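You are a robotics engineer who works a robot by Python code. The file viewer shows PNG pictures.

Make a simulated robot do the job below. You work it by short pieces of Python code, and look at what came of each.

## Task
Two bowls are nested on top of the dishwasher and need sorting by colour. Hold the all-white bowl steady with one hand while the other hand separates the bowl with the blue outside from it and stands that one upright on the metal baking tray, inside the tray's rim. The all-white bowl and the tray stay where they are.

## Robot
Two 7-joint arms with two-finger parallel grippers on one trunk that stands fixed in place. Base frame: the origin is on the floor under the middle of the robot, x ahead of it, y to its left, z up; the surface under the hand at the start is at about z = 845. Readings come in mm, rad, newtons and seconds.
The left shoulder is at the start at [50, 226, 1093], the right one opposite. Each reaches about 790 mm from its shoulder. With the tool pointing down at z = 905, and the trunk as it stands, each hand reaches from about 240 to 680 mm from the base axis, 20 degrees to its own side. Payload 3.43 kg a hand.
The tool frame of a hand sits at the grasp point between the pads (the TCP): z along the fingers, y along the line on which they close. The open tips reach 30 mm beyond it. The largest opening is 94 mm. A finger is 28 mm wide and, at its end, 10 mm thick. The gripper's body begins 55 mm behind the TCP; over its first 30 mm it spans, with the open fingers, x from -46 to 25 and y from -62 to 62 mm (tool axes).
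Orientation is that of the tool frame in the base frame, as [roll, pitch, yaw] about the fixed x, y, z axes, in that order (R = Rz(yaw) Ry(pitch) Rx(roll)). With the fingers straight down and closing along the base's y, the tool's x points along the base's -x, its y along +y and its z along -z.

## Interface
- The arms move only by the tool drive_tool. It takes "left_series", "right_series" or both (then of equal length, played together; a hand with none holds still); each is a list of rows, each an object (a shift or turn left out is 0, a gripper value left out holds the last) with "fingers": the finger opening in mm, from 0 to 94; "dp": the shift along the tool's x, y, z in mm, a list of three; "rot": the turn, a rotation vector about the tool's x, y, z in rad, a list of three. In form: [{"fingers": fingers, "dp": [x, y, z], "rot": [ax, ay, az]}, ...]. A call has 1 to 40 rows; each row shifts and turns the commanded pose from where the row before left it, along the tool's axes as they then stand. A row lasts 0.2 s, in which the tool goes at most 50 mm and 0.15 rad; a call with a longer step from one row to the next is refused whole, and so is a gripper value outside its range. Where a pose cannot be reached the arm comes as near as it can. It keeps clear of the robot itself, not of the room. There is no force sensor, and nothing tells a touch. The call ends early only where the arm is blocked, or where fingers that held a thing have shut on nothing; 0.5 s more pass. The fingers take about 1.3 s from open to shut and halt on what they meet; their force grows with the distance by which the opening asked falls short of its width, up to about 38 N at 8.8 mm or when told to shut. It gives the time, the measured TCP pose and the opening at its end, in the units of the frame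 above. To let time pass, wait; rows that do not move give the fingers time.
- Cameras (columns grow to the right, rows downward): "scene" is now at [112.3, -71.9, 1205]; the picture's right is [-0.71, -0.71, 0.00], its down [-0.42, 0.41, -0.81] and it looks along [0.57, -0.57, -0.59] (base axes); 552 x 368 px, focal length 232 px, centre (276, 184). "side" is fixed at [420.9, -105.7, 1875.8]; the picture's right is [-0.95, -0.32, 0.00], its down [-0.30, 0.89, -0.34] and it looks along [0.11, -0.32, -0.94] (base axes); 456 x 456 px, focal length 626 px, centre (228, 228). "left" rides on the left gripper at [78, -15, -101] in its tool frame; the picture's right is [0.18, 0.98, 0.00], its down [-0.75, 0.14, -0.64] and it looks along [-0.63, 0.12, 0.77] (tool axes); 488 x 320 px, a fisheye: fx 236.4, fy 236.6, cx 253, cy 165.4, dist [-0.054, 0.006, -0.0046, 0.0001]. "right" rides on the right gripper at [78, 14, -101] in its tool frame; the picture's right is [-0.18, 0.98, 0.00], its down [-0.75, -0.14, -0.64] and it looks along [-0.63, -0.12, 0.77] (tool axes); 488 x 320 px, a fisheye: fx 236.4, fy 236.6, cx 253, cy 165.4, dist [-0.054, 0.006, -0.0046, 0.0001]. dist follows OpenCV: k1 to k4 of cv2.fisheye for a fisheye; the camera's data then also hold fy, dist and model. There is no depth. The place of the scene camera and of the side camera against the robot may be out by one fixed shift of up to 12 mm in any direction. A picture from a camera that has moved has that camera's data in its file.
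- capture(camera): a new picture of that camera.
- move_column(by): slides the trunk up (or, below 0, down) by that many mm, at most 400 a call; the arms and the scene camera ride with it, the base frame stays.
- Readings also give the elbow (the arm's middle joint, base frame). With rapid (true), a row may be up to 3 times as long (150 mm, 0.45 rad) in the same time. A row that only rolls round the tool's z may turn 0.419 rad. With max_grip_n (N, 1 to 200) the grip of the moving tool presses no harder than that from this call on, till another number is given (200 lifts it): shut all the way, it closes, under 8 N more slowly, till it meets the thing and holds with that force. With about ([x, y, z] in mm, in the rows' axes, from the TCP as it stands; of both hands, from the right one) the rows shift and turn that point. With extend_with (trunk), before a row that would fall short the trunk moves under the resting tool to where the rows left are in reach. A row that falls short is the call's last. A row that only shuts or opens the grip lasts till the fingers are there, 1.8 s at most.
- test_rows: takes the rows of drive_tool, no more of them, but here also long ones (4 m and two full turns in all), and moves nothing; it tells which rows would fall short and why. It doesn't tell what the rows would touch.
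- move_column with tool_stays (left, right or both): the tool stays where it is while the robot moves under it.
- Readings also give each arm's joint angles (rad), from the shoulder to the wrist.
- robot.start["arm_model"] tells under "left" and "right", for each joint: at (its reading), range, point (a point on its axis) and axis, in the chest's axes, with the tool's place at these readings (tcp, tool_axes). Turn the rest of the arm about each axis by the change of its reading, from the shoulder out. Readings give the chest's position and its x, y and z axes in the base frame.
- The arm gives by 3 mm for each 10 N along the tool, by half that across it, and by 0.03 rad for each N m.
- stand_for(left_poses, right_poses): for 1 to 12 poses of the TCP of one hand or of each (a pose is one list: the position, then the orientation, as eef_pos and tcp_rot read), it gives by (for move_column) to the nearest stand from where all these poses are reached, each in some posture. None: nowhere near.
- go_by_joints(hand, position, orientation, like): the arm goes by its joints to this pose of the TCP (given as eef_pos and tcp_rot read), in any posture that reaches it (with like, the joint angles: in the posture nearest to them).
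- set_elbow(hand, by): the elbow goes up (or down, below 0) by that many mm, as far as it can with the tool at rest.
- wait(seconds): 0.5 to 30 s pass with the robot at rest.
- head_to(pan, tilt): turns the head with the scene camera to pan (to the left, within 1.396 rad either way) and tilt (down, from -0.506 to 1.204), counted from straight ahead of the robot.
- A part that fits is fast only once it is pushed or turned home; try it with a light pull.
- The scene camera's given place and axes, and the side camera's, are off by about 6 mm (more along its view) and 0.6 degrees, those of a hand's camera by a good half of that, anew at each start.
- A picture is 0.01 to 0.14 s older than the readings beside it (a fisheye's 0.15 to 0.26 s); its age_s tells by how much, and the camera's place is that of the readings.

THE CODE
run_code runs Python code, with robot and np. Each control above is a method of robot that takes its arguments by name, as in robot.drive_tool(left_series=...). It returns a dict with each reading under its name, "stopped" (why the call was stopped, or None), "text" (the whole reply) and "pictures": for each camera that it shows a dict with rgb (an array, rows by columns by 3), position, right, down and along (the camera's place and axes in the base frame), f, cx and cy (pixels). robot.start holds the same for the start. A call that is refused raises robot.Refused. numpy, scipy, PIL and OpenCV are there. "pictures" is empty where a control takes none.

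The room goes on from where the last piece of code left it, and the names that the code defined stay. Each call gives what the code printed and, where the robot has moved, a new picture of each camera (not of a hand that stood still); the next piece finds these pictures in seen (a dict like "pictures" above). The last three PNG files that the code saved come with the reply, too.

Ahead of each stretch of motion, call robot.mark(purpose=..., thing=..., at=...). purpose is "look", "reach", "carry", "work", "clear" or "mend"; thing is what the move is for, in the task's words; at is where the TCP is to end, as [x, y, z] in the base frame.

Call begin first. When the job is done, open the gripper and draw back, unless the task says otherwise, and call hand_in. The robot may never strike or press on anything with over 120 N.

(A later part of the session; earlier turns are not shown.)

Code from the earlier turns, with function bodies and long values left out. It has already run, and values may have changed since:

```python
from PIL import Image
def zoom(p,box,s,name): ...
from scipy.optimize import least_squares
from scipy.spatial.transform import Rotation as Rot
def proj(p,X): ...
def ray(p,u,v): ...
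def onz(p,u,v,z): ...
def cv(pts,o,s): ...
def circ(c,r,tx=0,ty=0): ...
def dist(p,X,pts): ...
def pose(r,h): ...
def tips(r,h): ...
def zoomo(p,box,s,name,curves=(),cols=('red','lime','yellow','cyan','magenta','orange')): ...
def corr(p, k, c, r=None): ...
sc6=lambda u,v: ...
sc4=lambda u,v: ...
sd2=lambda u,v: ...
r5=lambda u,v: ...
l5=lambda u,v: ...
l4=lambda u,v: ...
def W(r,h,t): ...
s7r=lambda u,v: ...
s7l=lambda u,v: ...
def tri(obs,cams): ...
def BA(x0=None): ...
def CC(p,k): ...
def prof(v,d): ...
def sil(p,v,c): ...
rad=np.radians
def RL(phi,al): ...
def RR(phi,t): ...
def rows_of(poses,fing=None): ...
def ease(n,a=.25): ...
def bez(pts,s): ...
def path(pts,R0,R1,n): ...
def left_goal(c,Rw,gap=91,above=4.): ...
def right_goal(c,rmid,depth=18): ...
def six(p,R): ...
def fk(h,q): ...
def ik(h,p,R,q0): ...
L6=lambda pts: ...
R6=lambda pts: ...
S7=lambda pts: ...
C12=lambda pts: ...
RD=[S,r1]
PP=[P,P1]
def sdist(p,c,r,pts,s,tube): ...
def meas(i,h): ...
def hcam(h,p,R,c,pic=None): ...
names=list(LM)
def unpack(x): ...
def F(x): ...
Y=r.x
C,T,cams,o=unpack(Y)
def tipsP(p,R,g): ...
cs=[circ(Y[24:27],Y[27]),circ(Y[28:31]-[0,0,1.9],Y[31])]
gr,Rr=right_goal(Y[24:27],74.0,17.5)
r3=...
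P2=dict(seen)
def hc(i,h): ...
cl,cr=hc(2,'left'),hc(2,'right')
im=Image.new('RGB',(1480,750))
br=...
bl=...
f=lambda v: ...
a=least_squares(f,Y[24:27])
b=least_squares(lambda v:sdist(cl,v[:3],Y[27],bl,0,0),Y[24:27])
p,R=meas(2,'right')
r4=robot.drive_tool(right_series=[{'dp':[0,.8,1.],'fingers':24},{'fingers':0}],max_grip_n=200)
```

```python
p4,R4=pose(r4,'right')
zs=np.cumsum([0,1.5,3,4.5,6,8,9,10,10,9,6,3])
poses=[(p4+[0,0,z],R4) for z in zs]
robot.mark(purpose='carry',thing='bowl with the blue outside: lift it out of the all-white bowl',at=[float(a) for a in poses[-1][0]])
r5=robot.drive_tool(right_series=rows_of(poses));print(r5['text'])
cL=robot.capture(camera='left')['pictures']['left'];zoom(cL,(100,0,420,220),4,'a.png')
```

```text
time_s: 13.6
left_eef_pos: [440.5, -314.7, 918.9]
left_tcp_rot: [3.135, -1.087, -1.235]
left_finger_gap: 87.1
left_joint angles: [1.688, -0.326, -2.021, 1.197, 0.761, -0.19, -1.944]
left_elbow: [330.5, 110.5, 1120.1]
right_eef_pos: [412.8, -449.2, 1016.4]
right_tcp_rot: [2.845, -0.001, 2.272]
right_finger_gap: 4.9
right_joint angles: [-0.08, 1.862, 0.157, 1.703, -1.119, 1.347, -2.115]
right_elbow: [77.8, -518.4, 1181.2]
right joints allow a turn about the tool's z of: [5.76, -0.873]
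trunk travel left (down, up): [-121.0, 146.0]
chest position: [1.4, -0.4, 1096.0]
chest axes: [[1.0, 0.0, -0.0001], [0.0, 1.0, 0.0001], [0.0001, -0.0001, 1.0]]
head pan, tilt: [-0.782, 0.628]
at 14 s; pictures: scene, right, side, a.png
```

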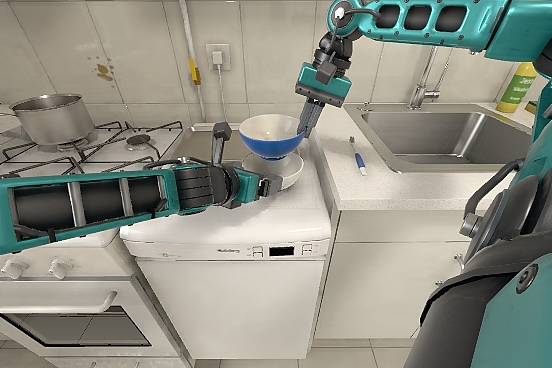

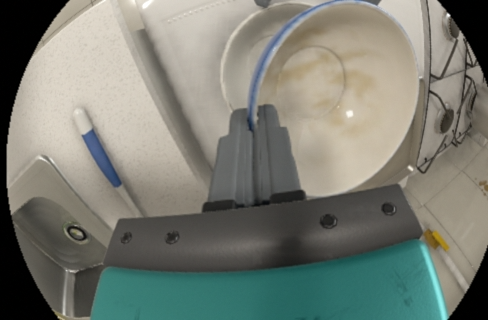

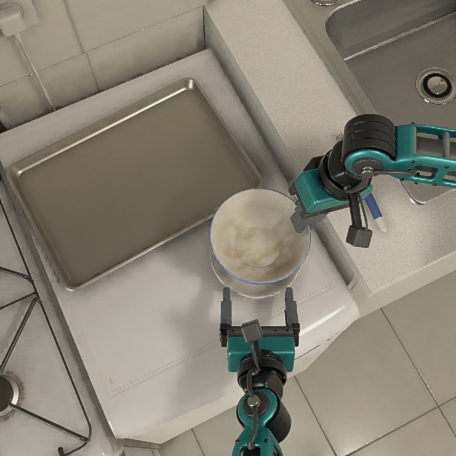

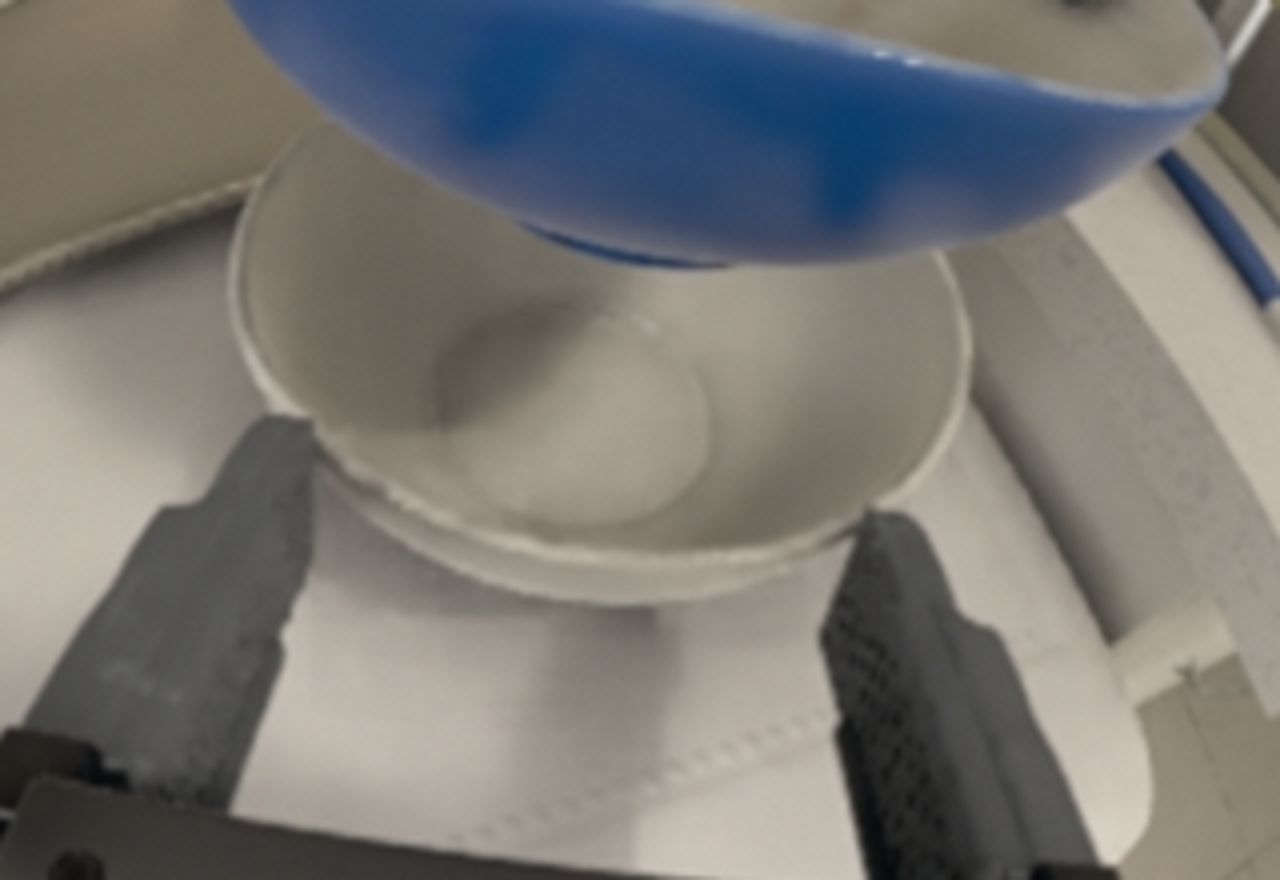

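```python
P3=dict(seen);P3['left']=cL;RD.append(r5);PP.append(P3)
cr=hc(3,'right');p5,R5=meas(3,'right');print(p5)
cb=a.x+[0.5,0,68]
cs3=[circ(cb,Y[27]),circ(cb-[0,0,58.1],34.6)]
zoomo(cr,(210,0,450,200),6,'a.png',cs3)
A=zoomo(P2['left'],(150,85,350,165),7,None);B=zoomo(cL,(150,85,350,165),7,None)
im=Image.new('RGB',(1400,1120));im.paste(A,(0,0));im.paste(B,(0,560));im.save('b.png')
cs4=[circ(cb,Y[27]),circ(cb-[0,0,69],33)]
A=zoomo(corr(P3['side'],'side',C['side']),(200,180,320,310),6,None,cs3);B=zoomo(corr(P3['scene'],'scene',C['scene']),(230,105,325,200),8,None,cs4)
im=Image.new('RGB',(1480,780));im.paste(A,(0,0));im.paste(B,(720,0));im.save('c.png')
```

```text
[ 412.77975132 -448.47006465 1016.06776833]
at 14 s; pictures: a.png, b.png, c.png
```

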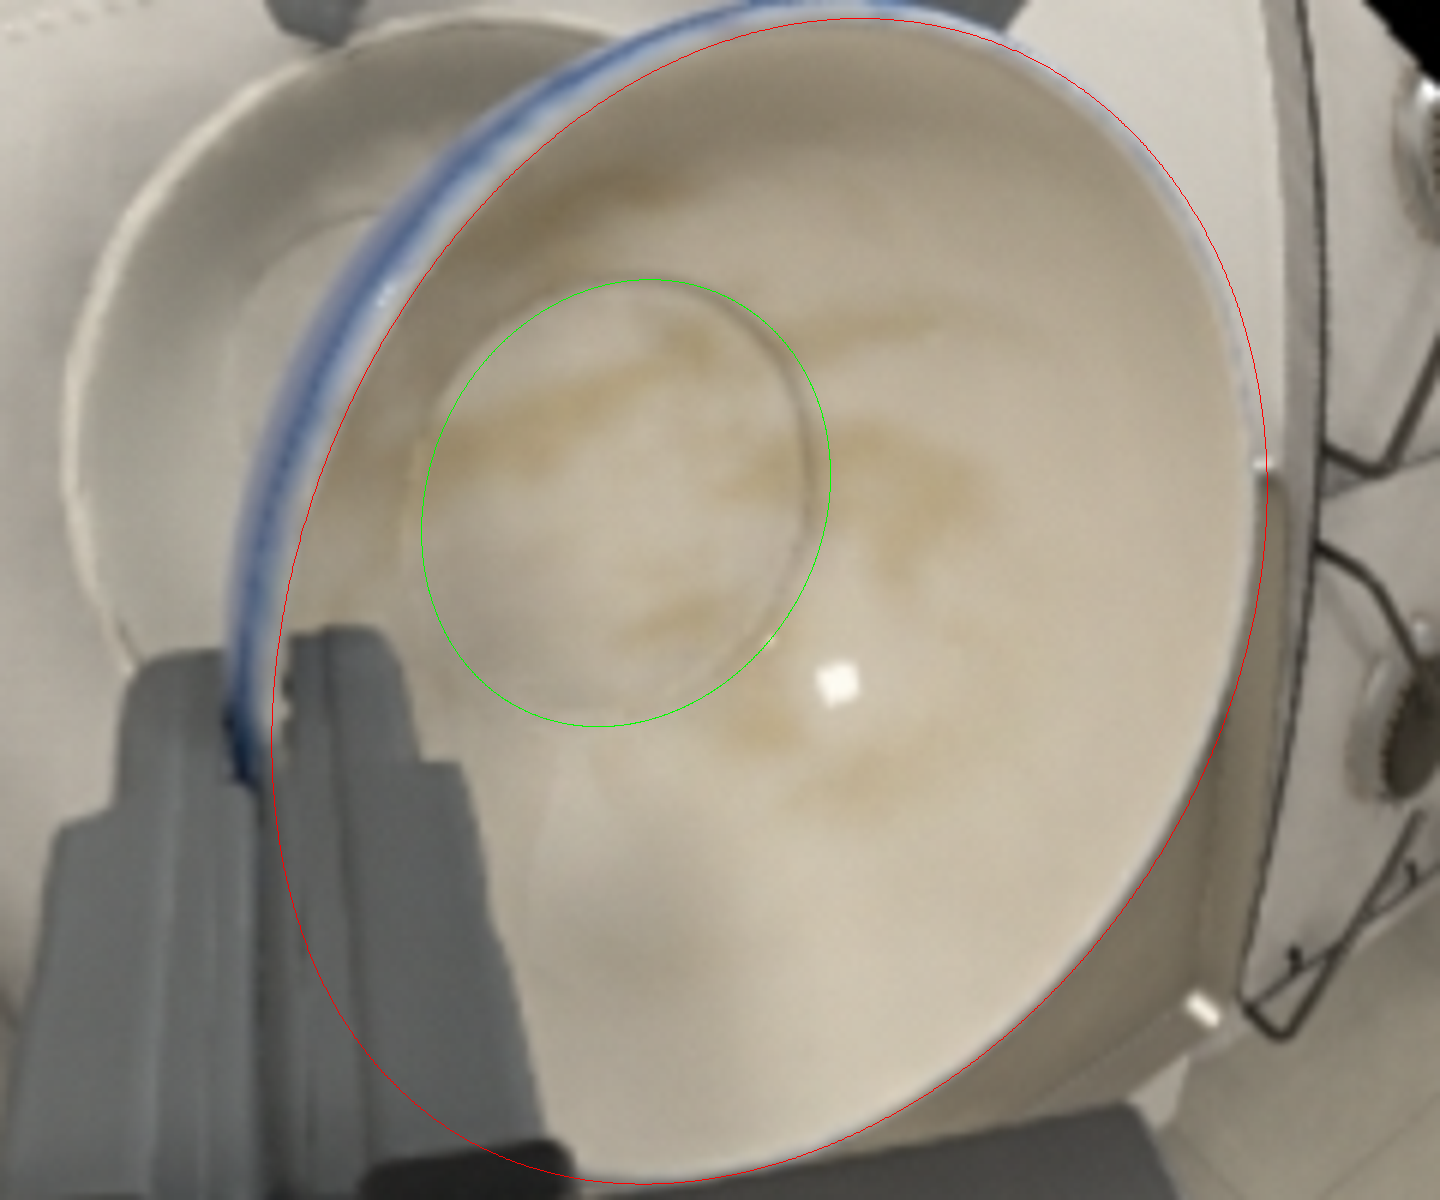

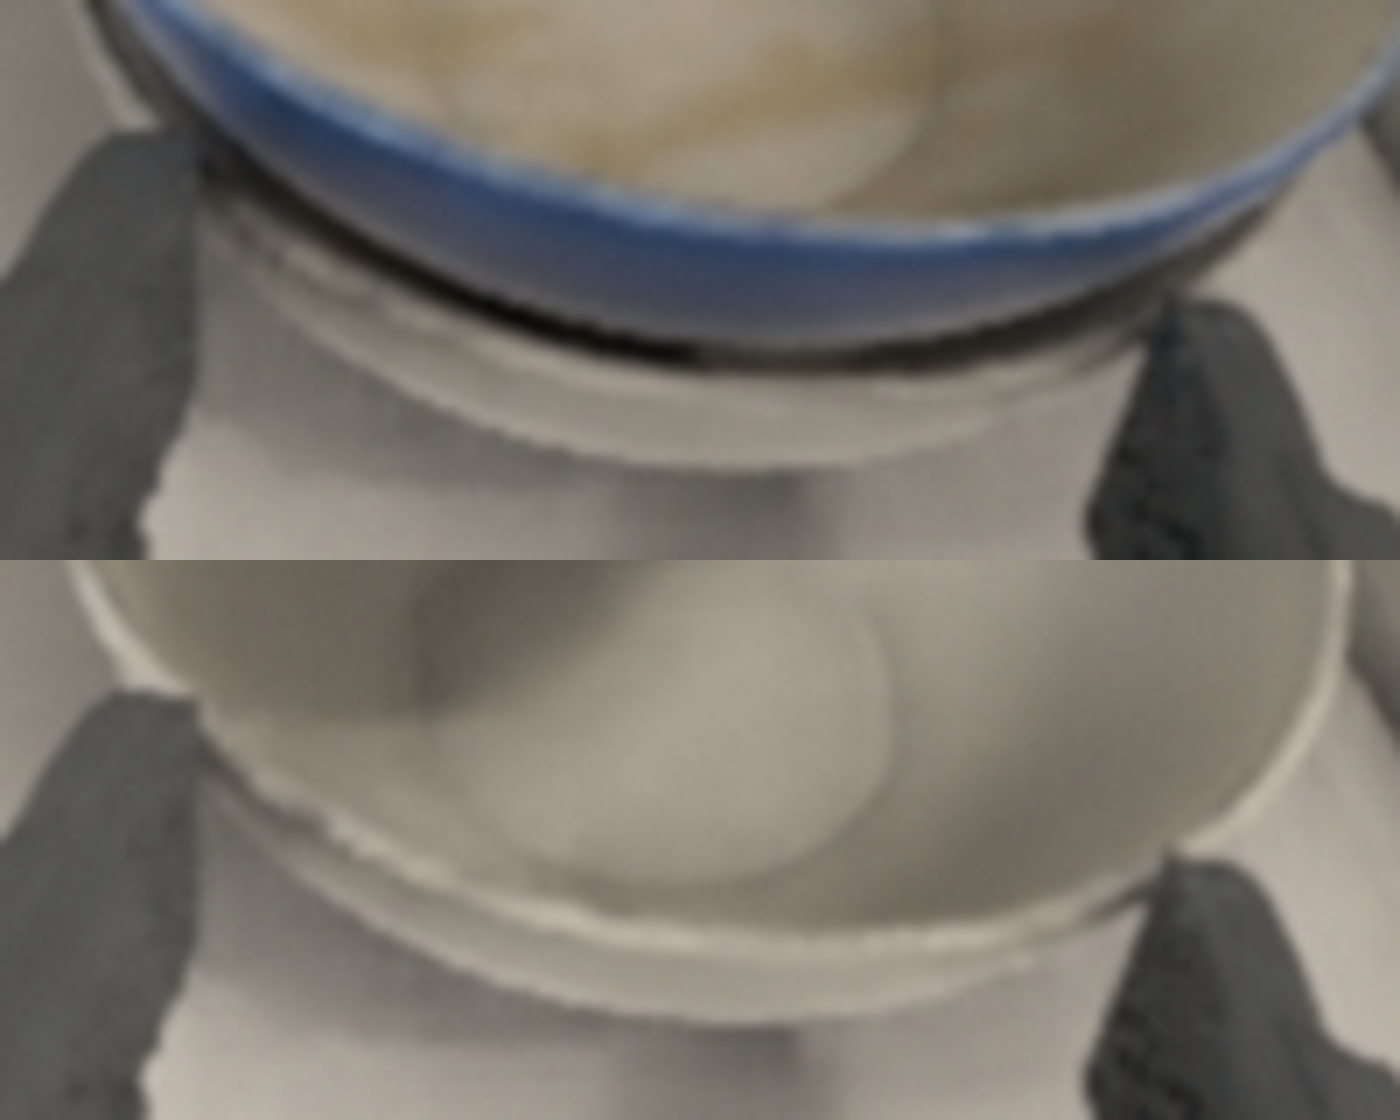

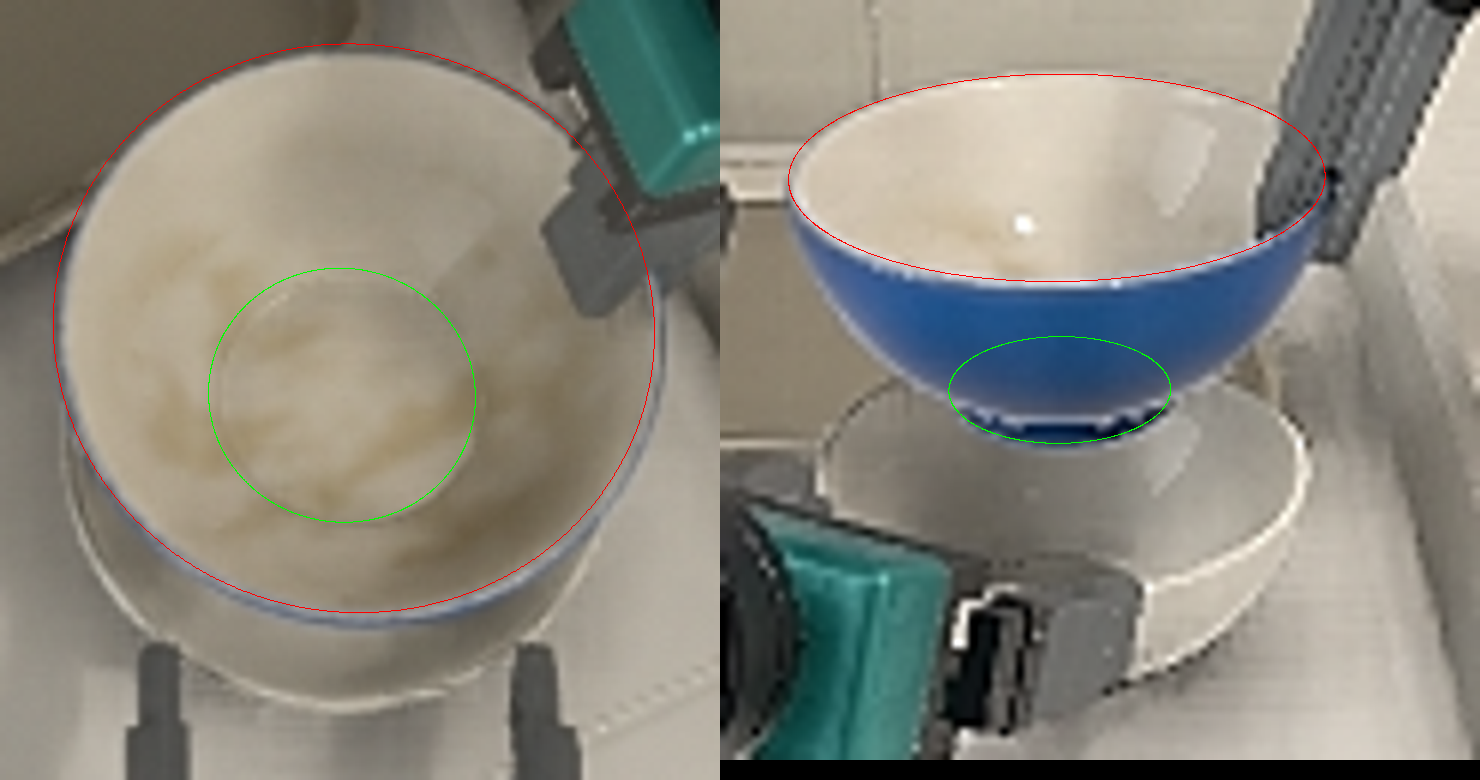

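```python
br=cv([(258,640),(278,520),(325,385),(410,255),(520,135),(680,36),(850,10),(1000,36),(1110,112),(1200,245),(1252,420),(1252,580),(1192,780),(1085,950),(950,1075),(820,1143),(650,1174)],(210,0),6)
bb=cv([(650,274),(740,310),(795,390),(808,500),(778,610),(700,690),(570,290),(480,345),(420,435)],(210,0),6)
sdp=cv([(350,49),(200,88),(95,190),(58,320),(95,470),(200,578),(365,620),(520,573),(625,465),(662,330),(500,85)],(200,180),6)
scp=cv([(788-720,182),(850-720,115),(950-720,82),(1060-720,73),(1180-720,85),(1250-720,108),(1290-720,232),(1200-720,268),(1060-720,286),(920-720,272),(830-720,238)],(230,105),8)
lfp=cv([(680,6),(800,30),(900,55),(1030,88),(1150,105),(1205,95),(1222,60)],(100,0),4)
ft_s=cv([(1060-720,450),(1000-720,442),(1125-720,440),(965-720,420),(1160-720,420)],(230,105),8)
ft_l=cv([(540,237),(600,258),(660,267),(710,268)],(100,0),4)
cS=corr(P3['side'],'side',C['side']);cC=corr(P3['scene'],'scene',C['scene']);cl=hc(3,'left')
def f(v):
    nz=Rot.from_rotvec([v[3],v[4],0]).apply([0,0,1]);top=circ(v[:3],Y[27],v[3],v[4]);bot=circ(v[:3]-nz*58.1,34.6,v[3],v[4]);ft=circ(v[:3]-nz*v[5],v[6],v[3],v[4])
    return np.r_[dist(cr,top,br),dist(cr,bot,bb),dist(cS,top+v[7:10],sdp),dist(cC,top+v[10:13],scp),dist(cl,top+v[13:16],lfp),dist(cC,ft+v[10:13],ft_s),dist(cl,ft+v[13:16],ft_l),v[7:16]/2]
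g=least_squares(f,np.r_[cb,0,0,68.5,33,np.zeros(9)],x_scale='jac');print(g.x.round(3),np.sqrt((g.fun**2).mean()))
cB=g.x[:3];Rt=Rot.from_rotvec([g.x[3],g.x[4],0]).as_matrix();foot=cB-Rt[:,2]*g.x[5];print('foot',foot)
# tray floor outline from the side picture
for u,v in[(150,567),(510,366),(380,178),(36,357)]:print(onz(cams['side0'],u/2,v/2,847).round(0))
```

```text
[ 4.711430e+02 -4.007580e+02  1.003188e+03 -1.600000e-02 -1.000000e-03
  7.035300e+01  3.112600e+01  6.800000e-01  6.390000e-01 -1.410000e-01
  5.160000e-01  6.890000e-01  4.800000e-01 -4.700000e-01  5.110000e-01
 -7.100000e-01] 0.46036526715305975
foot [ 471.23992148 -401.88689603  932.84446131]
[ 747. -270.  847.]
[ 518. -543.  847.]
[ 694. -687.  847.]
[ 920. -414.  847.]
at 14 s; pictures: none, as the robot has not moved
```

```python
end=np.array([676,-507,foot[2]-89]);ctrl=[foot,np.r_[end[:2],foot[2]+10],np.r_[end[:2],foot[2]-20],end]
ss=np.linspace(0,1,600);B=np.array([bez(ctrl,s) for s in ss]);al=np.r_[0,np.cumsum(np.linalg.norm(np.diff(B,axis=0),axis=1))]
v=np.array([4,9,15,20,23,24,24,24,24,23,21,19,16,13,10,8,6,4,3,2,1.5,1.]);v*=al[-1]/v.sum();st=np.r_[0,np.cumsum(v)]
Rtot=Rot.from_euler('z',rad(-50))*Rot.from_matrix(Rt).inv()
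poses=[]
for s in st:
    fp=np.array([np.interp(s,al,B[:,i]) for i in range(3)]);w=min(1,s/(al[-1]-35));w=1-(1-w)**1.4
    Rw=Rot.from_rotvec(Rtot.as_rotvec()*w).as_matrix();poses.append((fp+Rw@(p5-foot),Rw@R5))
Rrw=rows_of(poses);print(poses[-1][0],max(np.linalg.norm(r['rot']) for r in Rrw))
Lr=[{'dp':[0,0,.5]}]*2+[{'dp':[0,0,0]}]*(len(Rrw)-2)
t=robot.test_rows(left_series=Lr,right_series=Rrw);print(t['text'])
if 'every row is in reach' in t['text']:
    robot.mark(purpose='carry',thing='bowl with the blue outside: onto the metal baking tray',at=[float(a) for a in poses[-1][0]])
    r6=robot.drive_tool(left_series=Lr,right_series=Rrw);print(r6['text'])
```

```text
[ 601.79228365 -493.10223183  926.39001722] 0.0978216062511243
every row is in reach
time_s: 18.0
left_eef_pos: [441.2, -315.8, 918.9]
left_tcp_rot: [3.134, -1.089, -1.234]
left_finger_gap: 87.1
left_joint angles: [1.684, -0.328, -2.023, 1.192, 0.759, -0.188, -1.944]
left_elbow: [329.1, 110.4, 1116.9]
right_eef_pos: [600.5, -493.2, 929.1]
right_tcp_rot: [2.835, -0.015, 1.393]
right_finger_gap: 4.9
right_joint angles: [-1.107, 2.417, 0.456, 0.869, -0.742, 0.963, -1.583]
right_elbow: [270.5, -418.4, 1181.1]
left joints allow a turn about the tool's z of: [2.094, -3.142]
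right joints allow a turn about the tool's z of: [4.712, -1.396]
trunk travel left (down, up): [-121.0, 146.0]
chest position: [1.4, -0.3, 1096.0]
chest axes: [[1.0, 0.0, -0.0001], [0.0, 1.0, 0.0], [0.0001, 0.0, 1.0]]
head pan, tilt: [-0.782, 0.628]
at 18 s; pictures: scene, right, side
```

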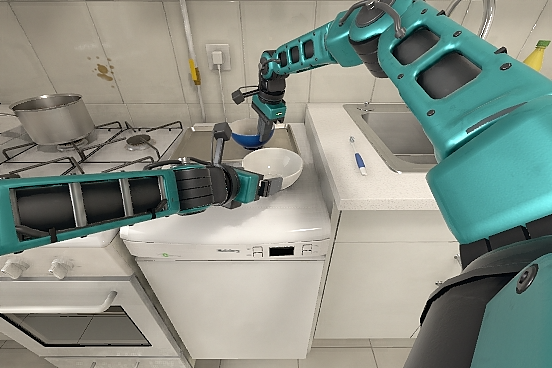

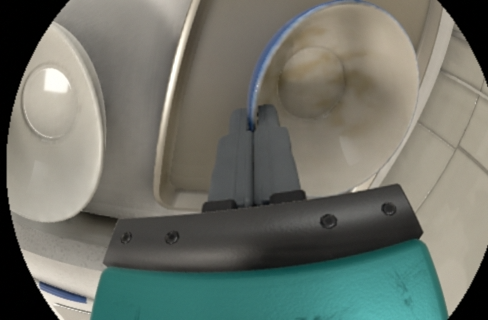

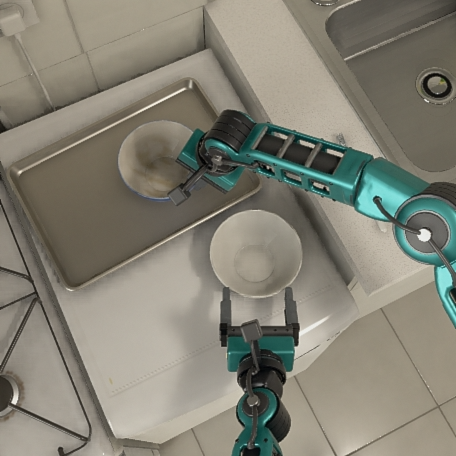

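```python
p6,R6r=pose(r6,'right');pl6,Rl6=pose(r6,'left')
n=9
pe=p6-R6r[:,2]*120+[-15,0,0];ple=pl6-Rl6[:,2]*110+[0,0,15]
Rrw=[{'fingers':30}]+rows_of(path([p6,p6-R6r[:,2]*60,pe],R6r,R6r,n),[30,30,34,44,56,68,80,90,94])
Lr=[{'fingers':94}]+rows_of(path([pl6,pl6-Rl6[:,2]*55,ple],Rl6,Rl6,n),94)
t=robot.test_rows(left_series=Lr,right_series=Rrw);print(t['text'])
if 'every row is in reach' in t['text']:
    robot.mark(purpose='clear',thing='bowl with the blue outside and all-white bowl',at=[float(a) for a in pe])
    r7=robot.drive_tool(right_series=Rrw[:1]);print(r7['right_finger_gap'],r7['stopped'])
    if r7['right_finger_gap']>20:
        r8=robot.drive_tool(left_series=Lr[1:],right_series=Rrw[1:]);print(r8['text'])
```

```text
every row is in reach
29.7 None
time_s: 21.2
left_eef_pos: [410.0, -223.5, 985.7]
left_tcp_rot: [3.134, -1.089, -1.234]
left_finger_gap: 94.2
left_joint angles: [1.84, 0.028, -1.895, 1.714, 0.707, -0.358, -1.894]
left_elbow: [345.3, 217.4, 1167.5]
right_eef_pos: [550.2, -487.9, 1042.2]
right_tcp_rot: [2.838, -0.01, 1.393]
right_finger_gap: 94.0
right_joint angles: [-0.689, 2.356, 0.335, 1.115, -0.834, 1.127, -1.489]
right_elbow: [201.7, -438.8, 1250.2]
left joints allow a turn about the tool's z of: [3.142, -4.712]
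right joints allow a turn about the tool's z of: [4.712, -1.571]
trunk travel left (down, up): [-121.0, 146.0]
chest position: [-0.5, -1.0, 1093.1]
chest axes: [[1.0, 0.0, -0.0002], [0.0, 1.0, 0.0], [0.0002, 0.0, 1.0]]
head pan, tilt: [-0.782, 0.628]
at 21 s; pictures: scene, right, left, side
```

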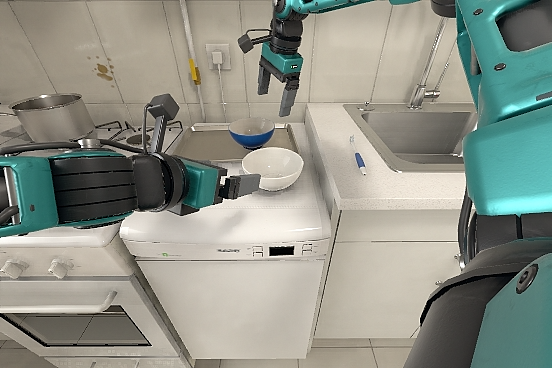

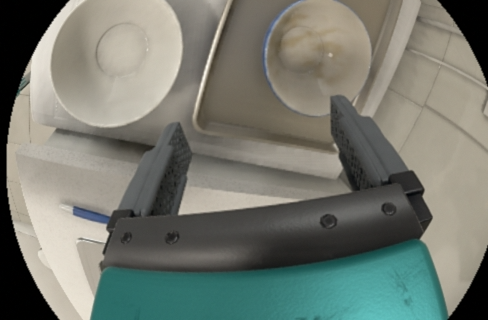

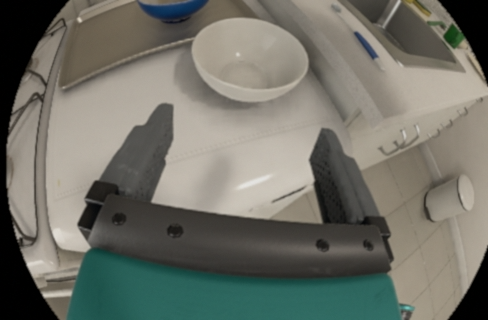

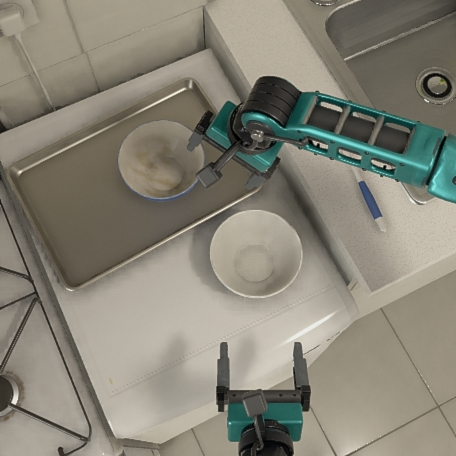

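```python
cS=corr(seen['side'],'side',C['side'])
tr=np.array([Y[o+3*names.index(n):o+3*names.index(n)+3] for n in('trayNR','trayNL','trayFL','trayFR','trayNR')])
cur=[circ(Y[28:31]-[0,0,1.9],Y[31]),circ([676,-507,916.5],Y[27]),tr]
zoomo(cS,(0,60,330,320),4,'a.png',cur)
zoomo(corr(seen['scene'],'scene',C['scene']),(165,95,325,205),8,'b.png',cur)
```

```text
at 21 s; pictures: a.png, b.png
```

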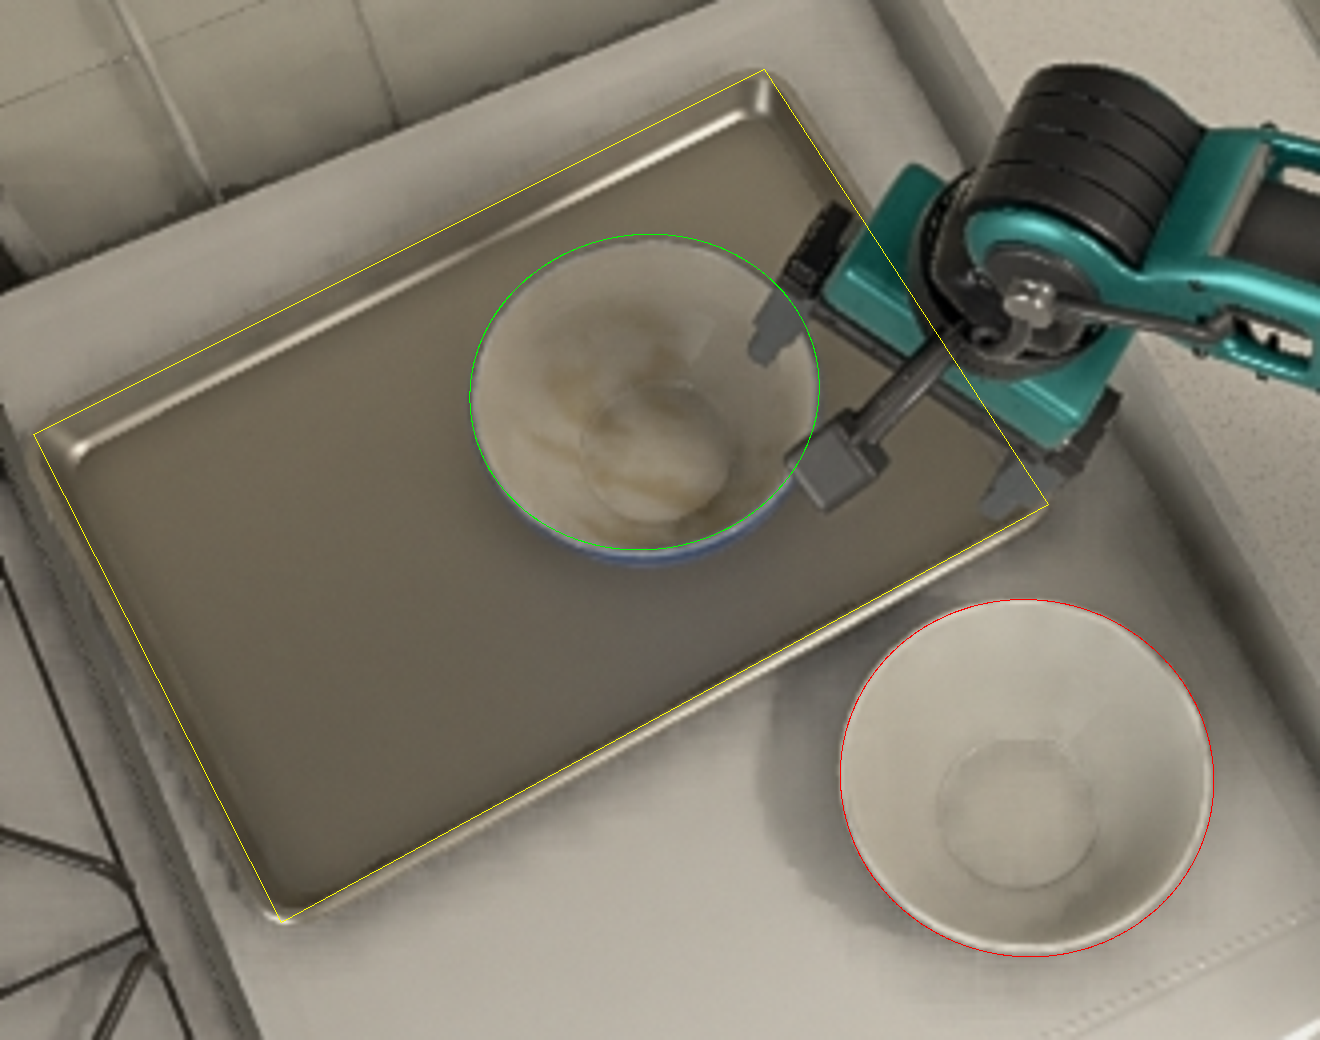

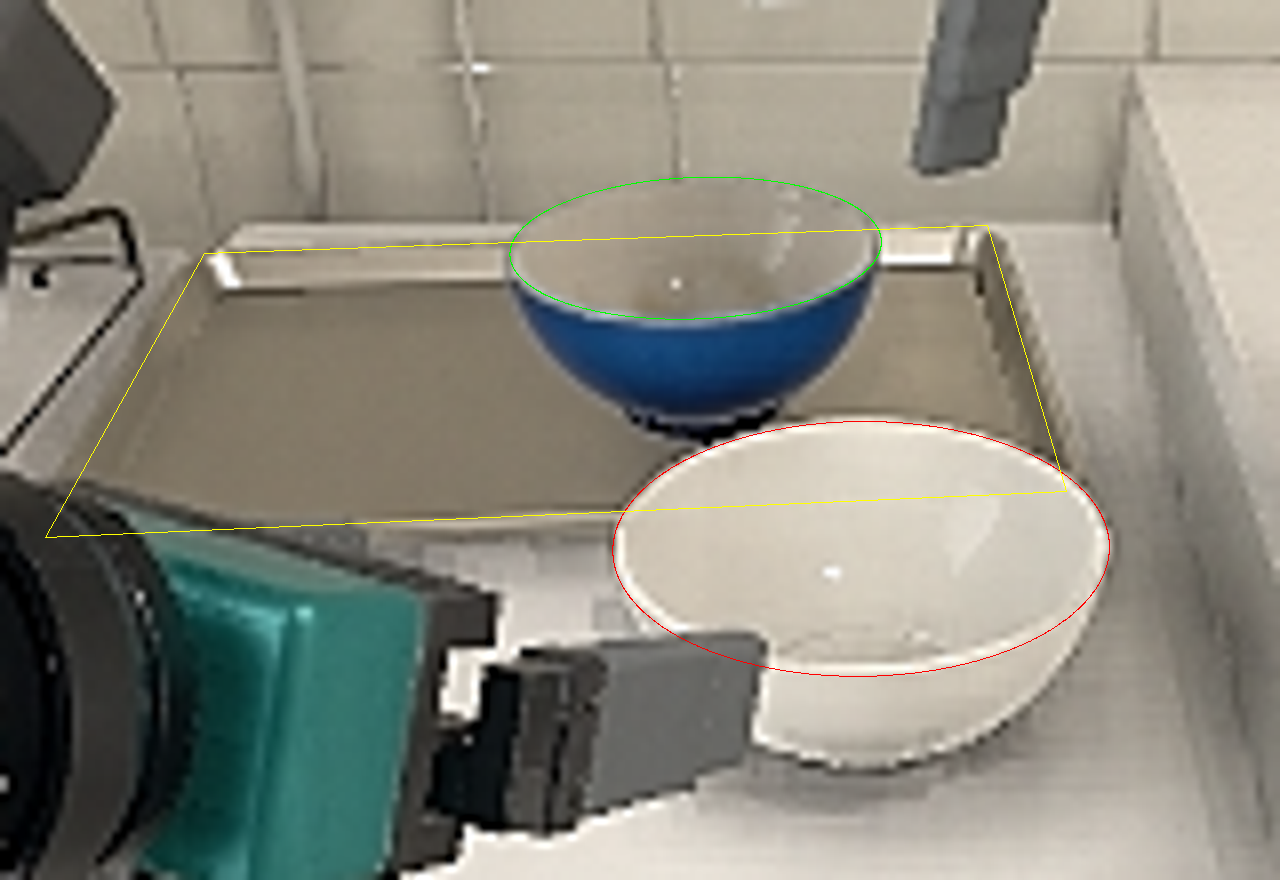

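Request:
hand_in()

```text
Handed in.
```

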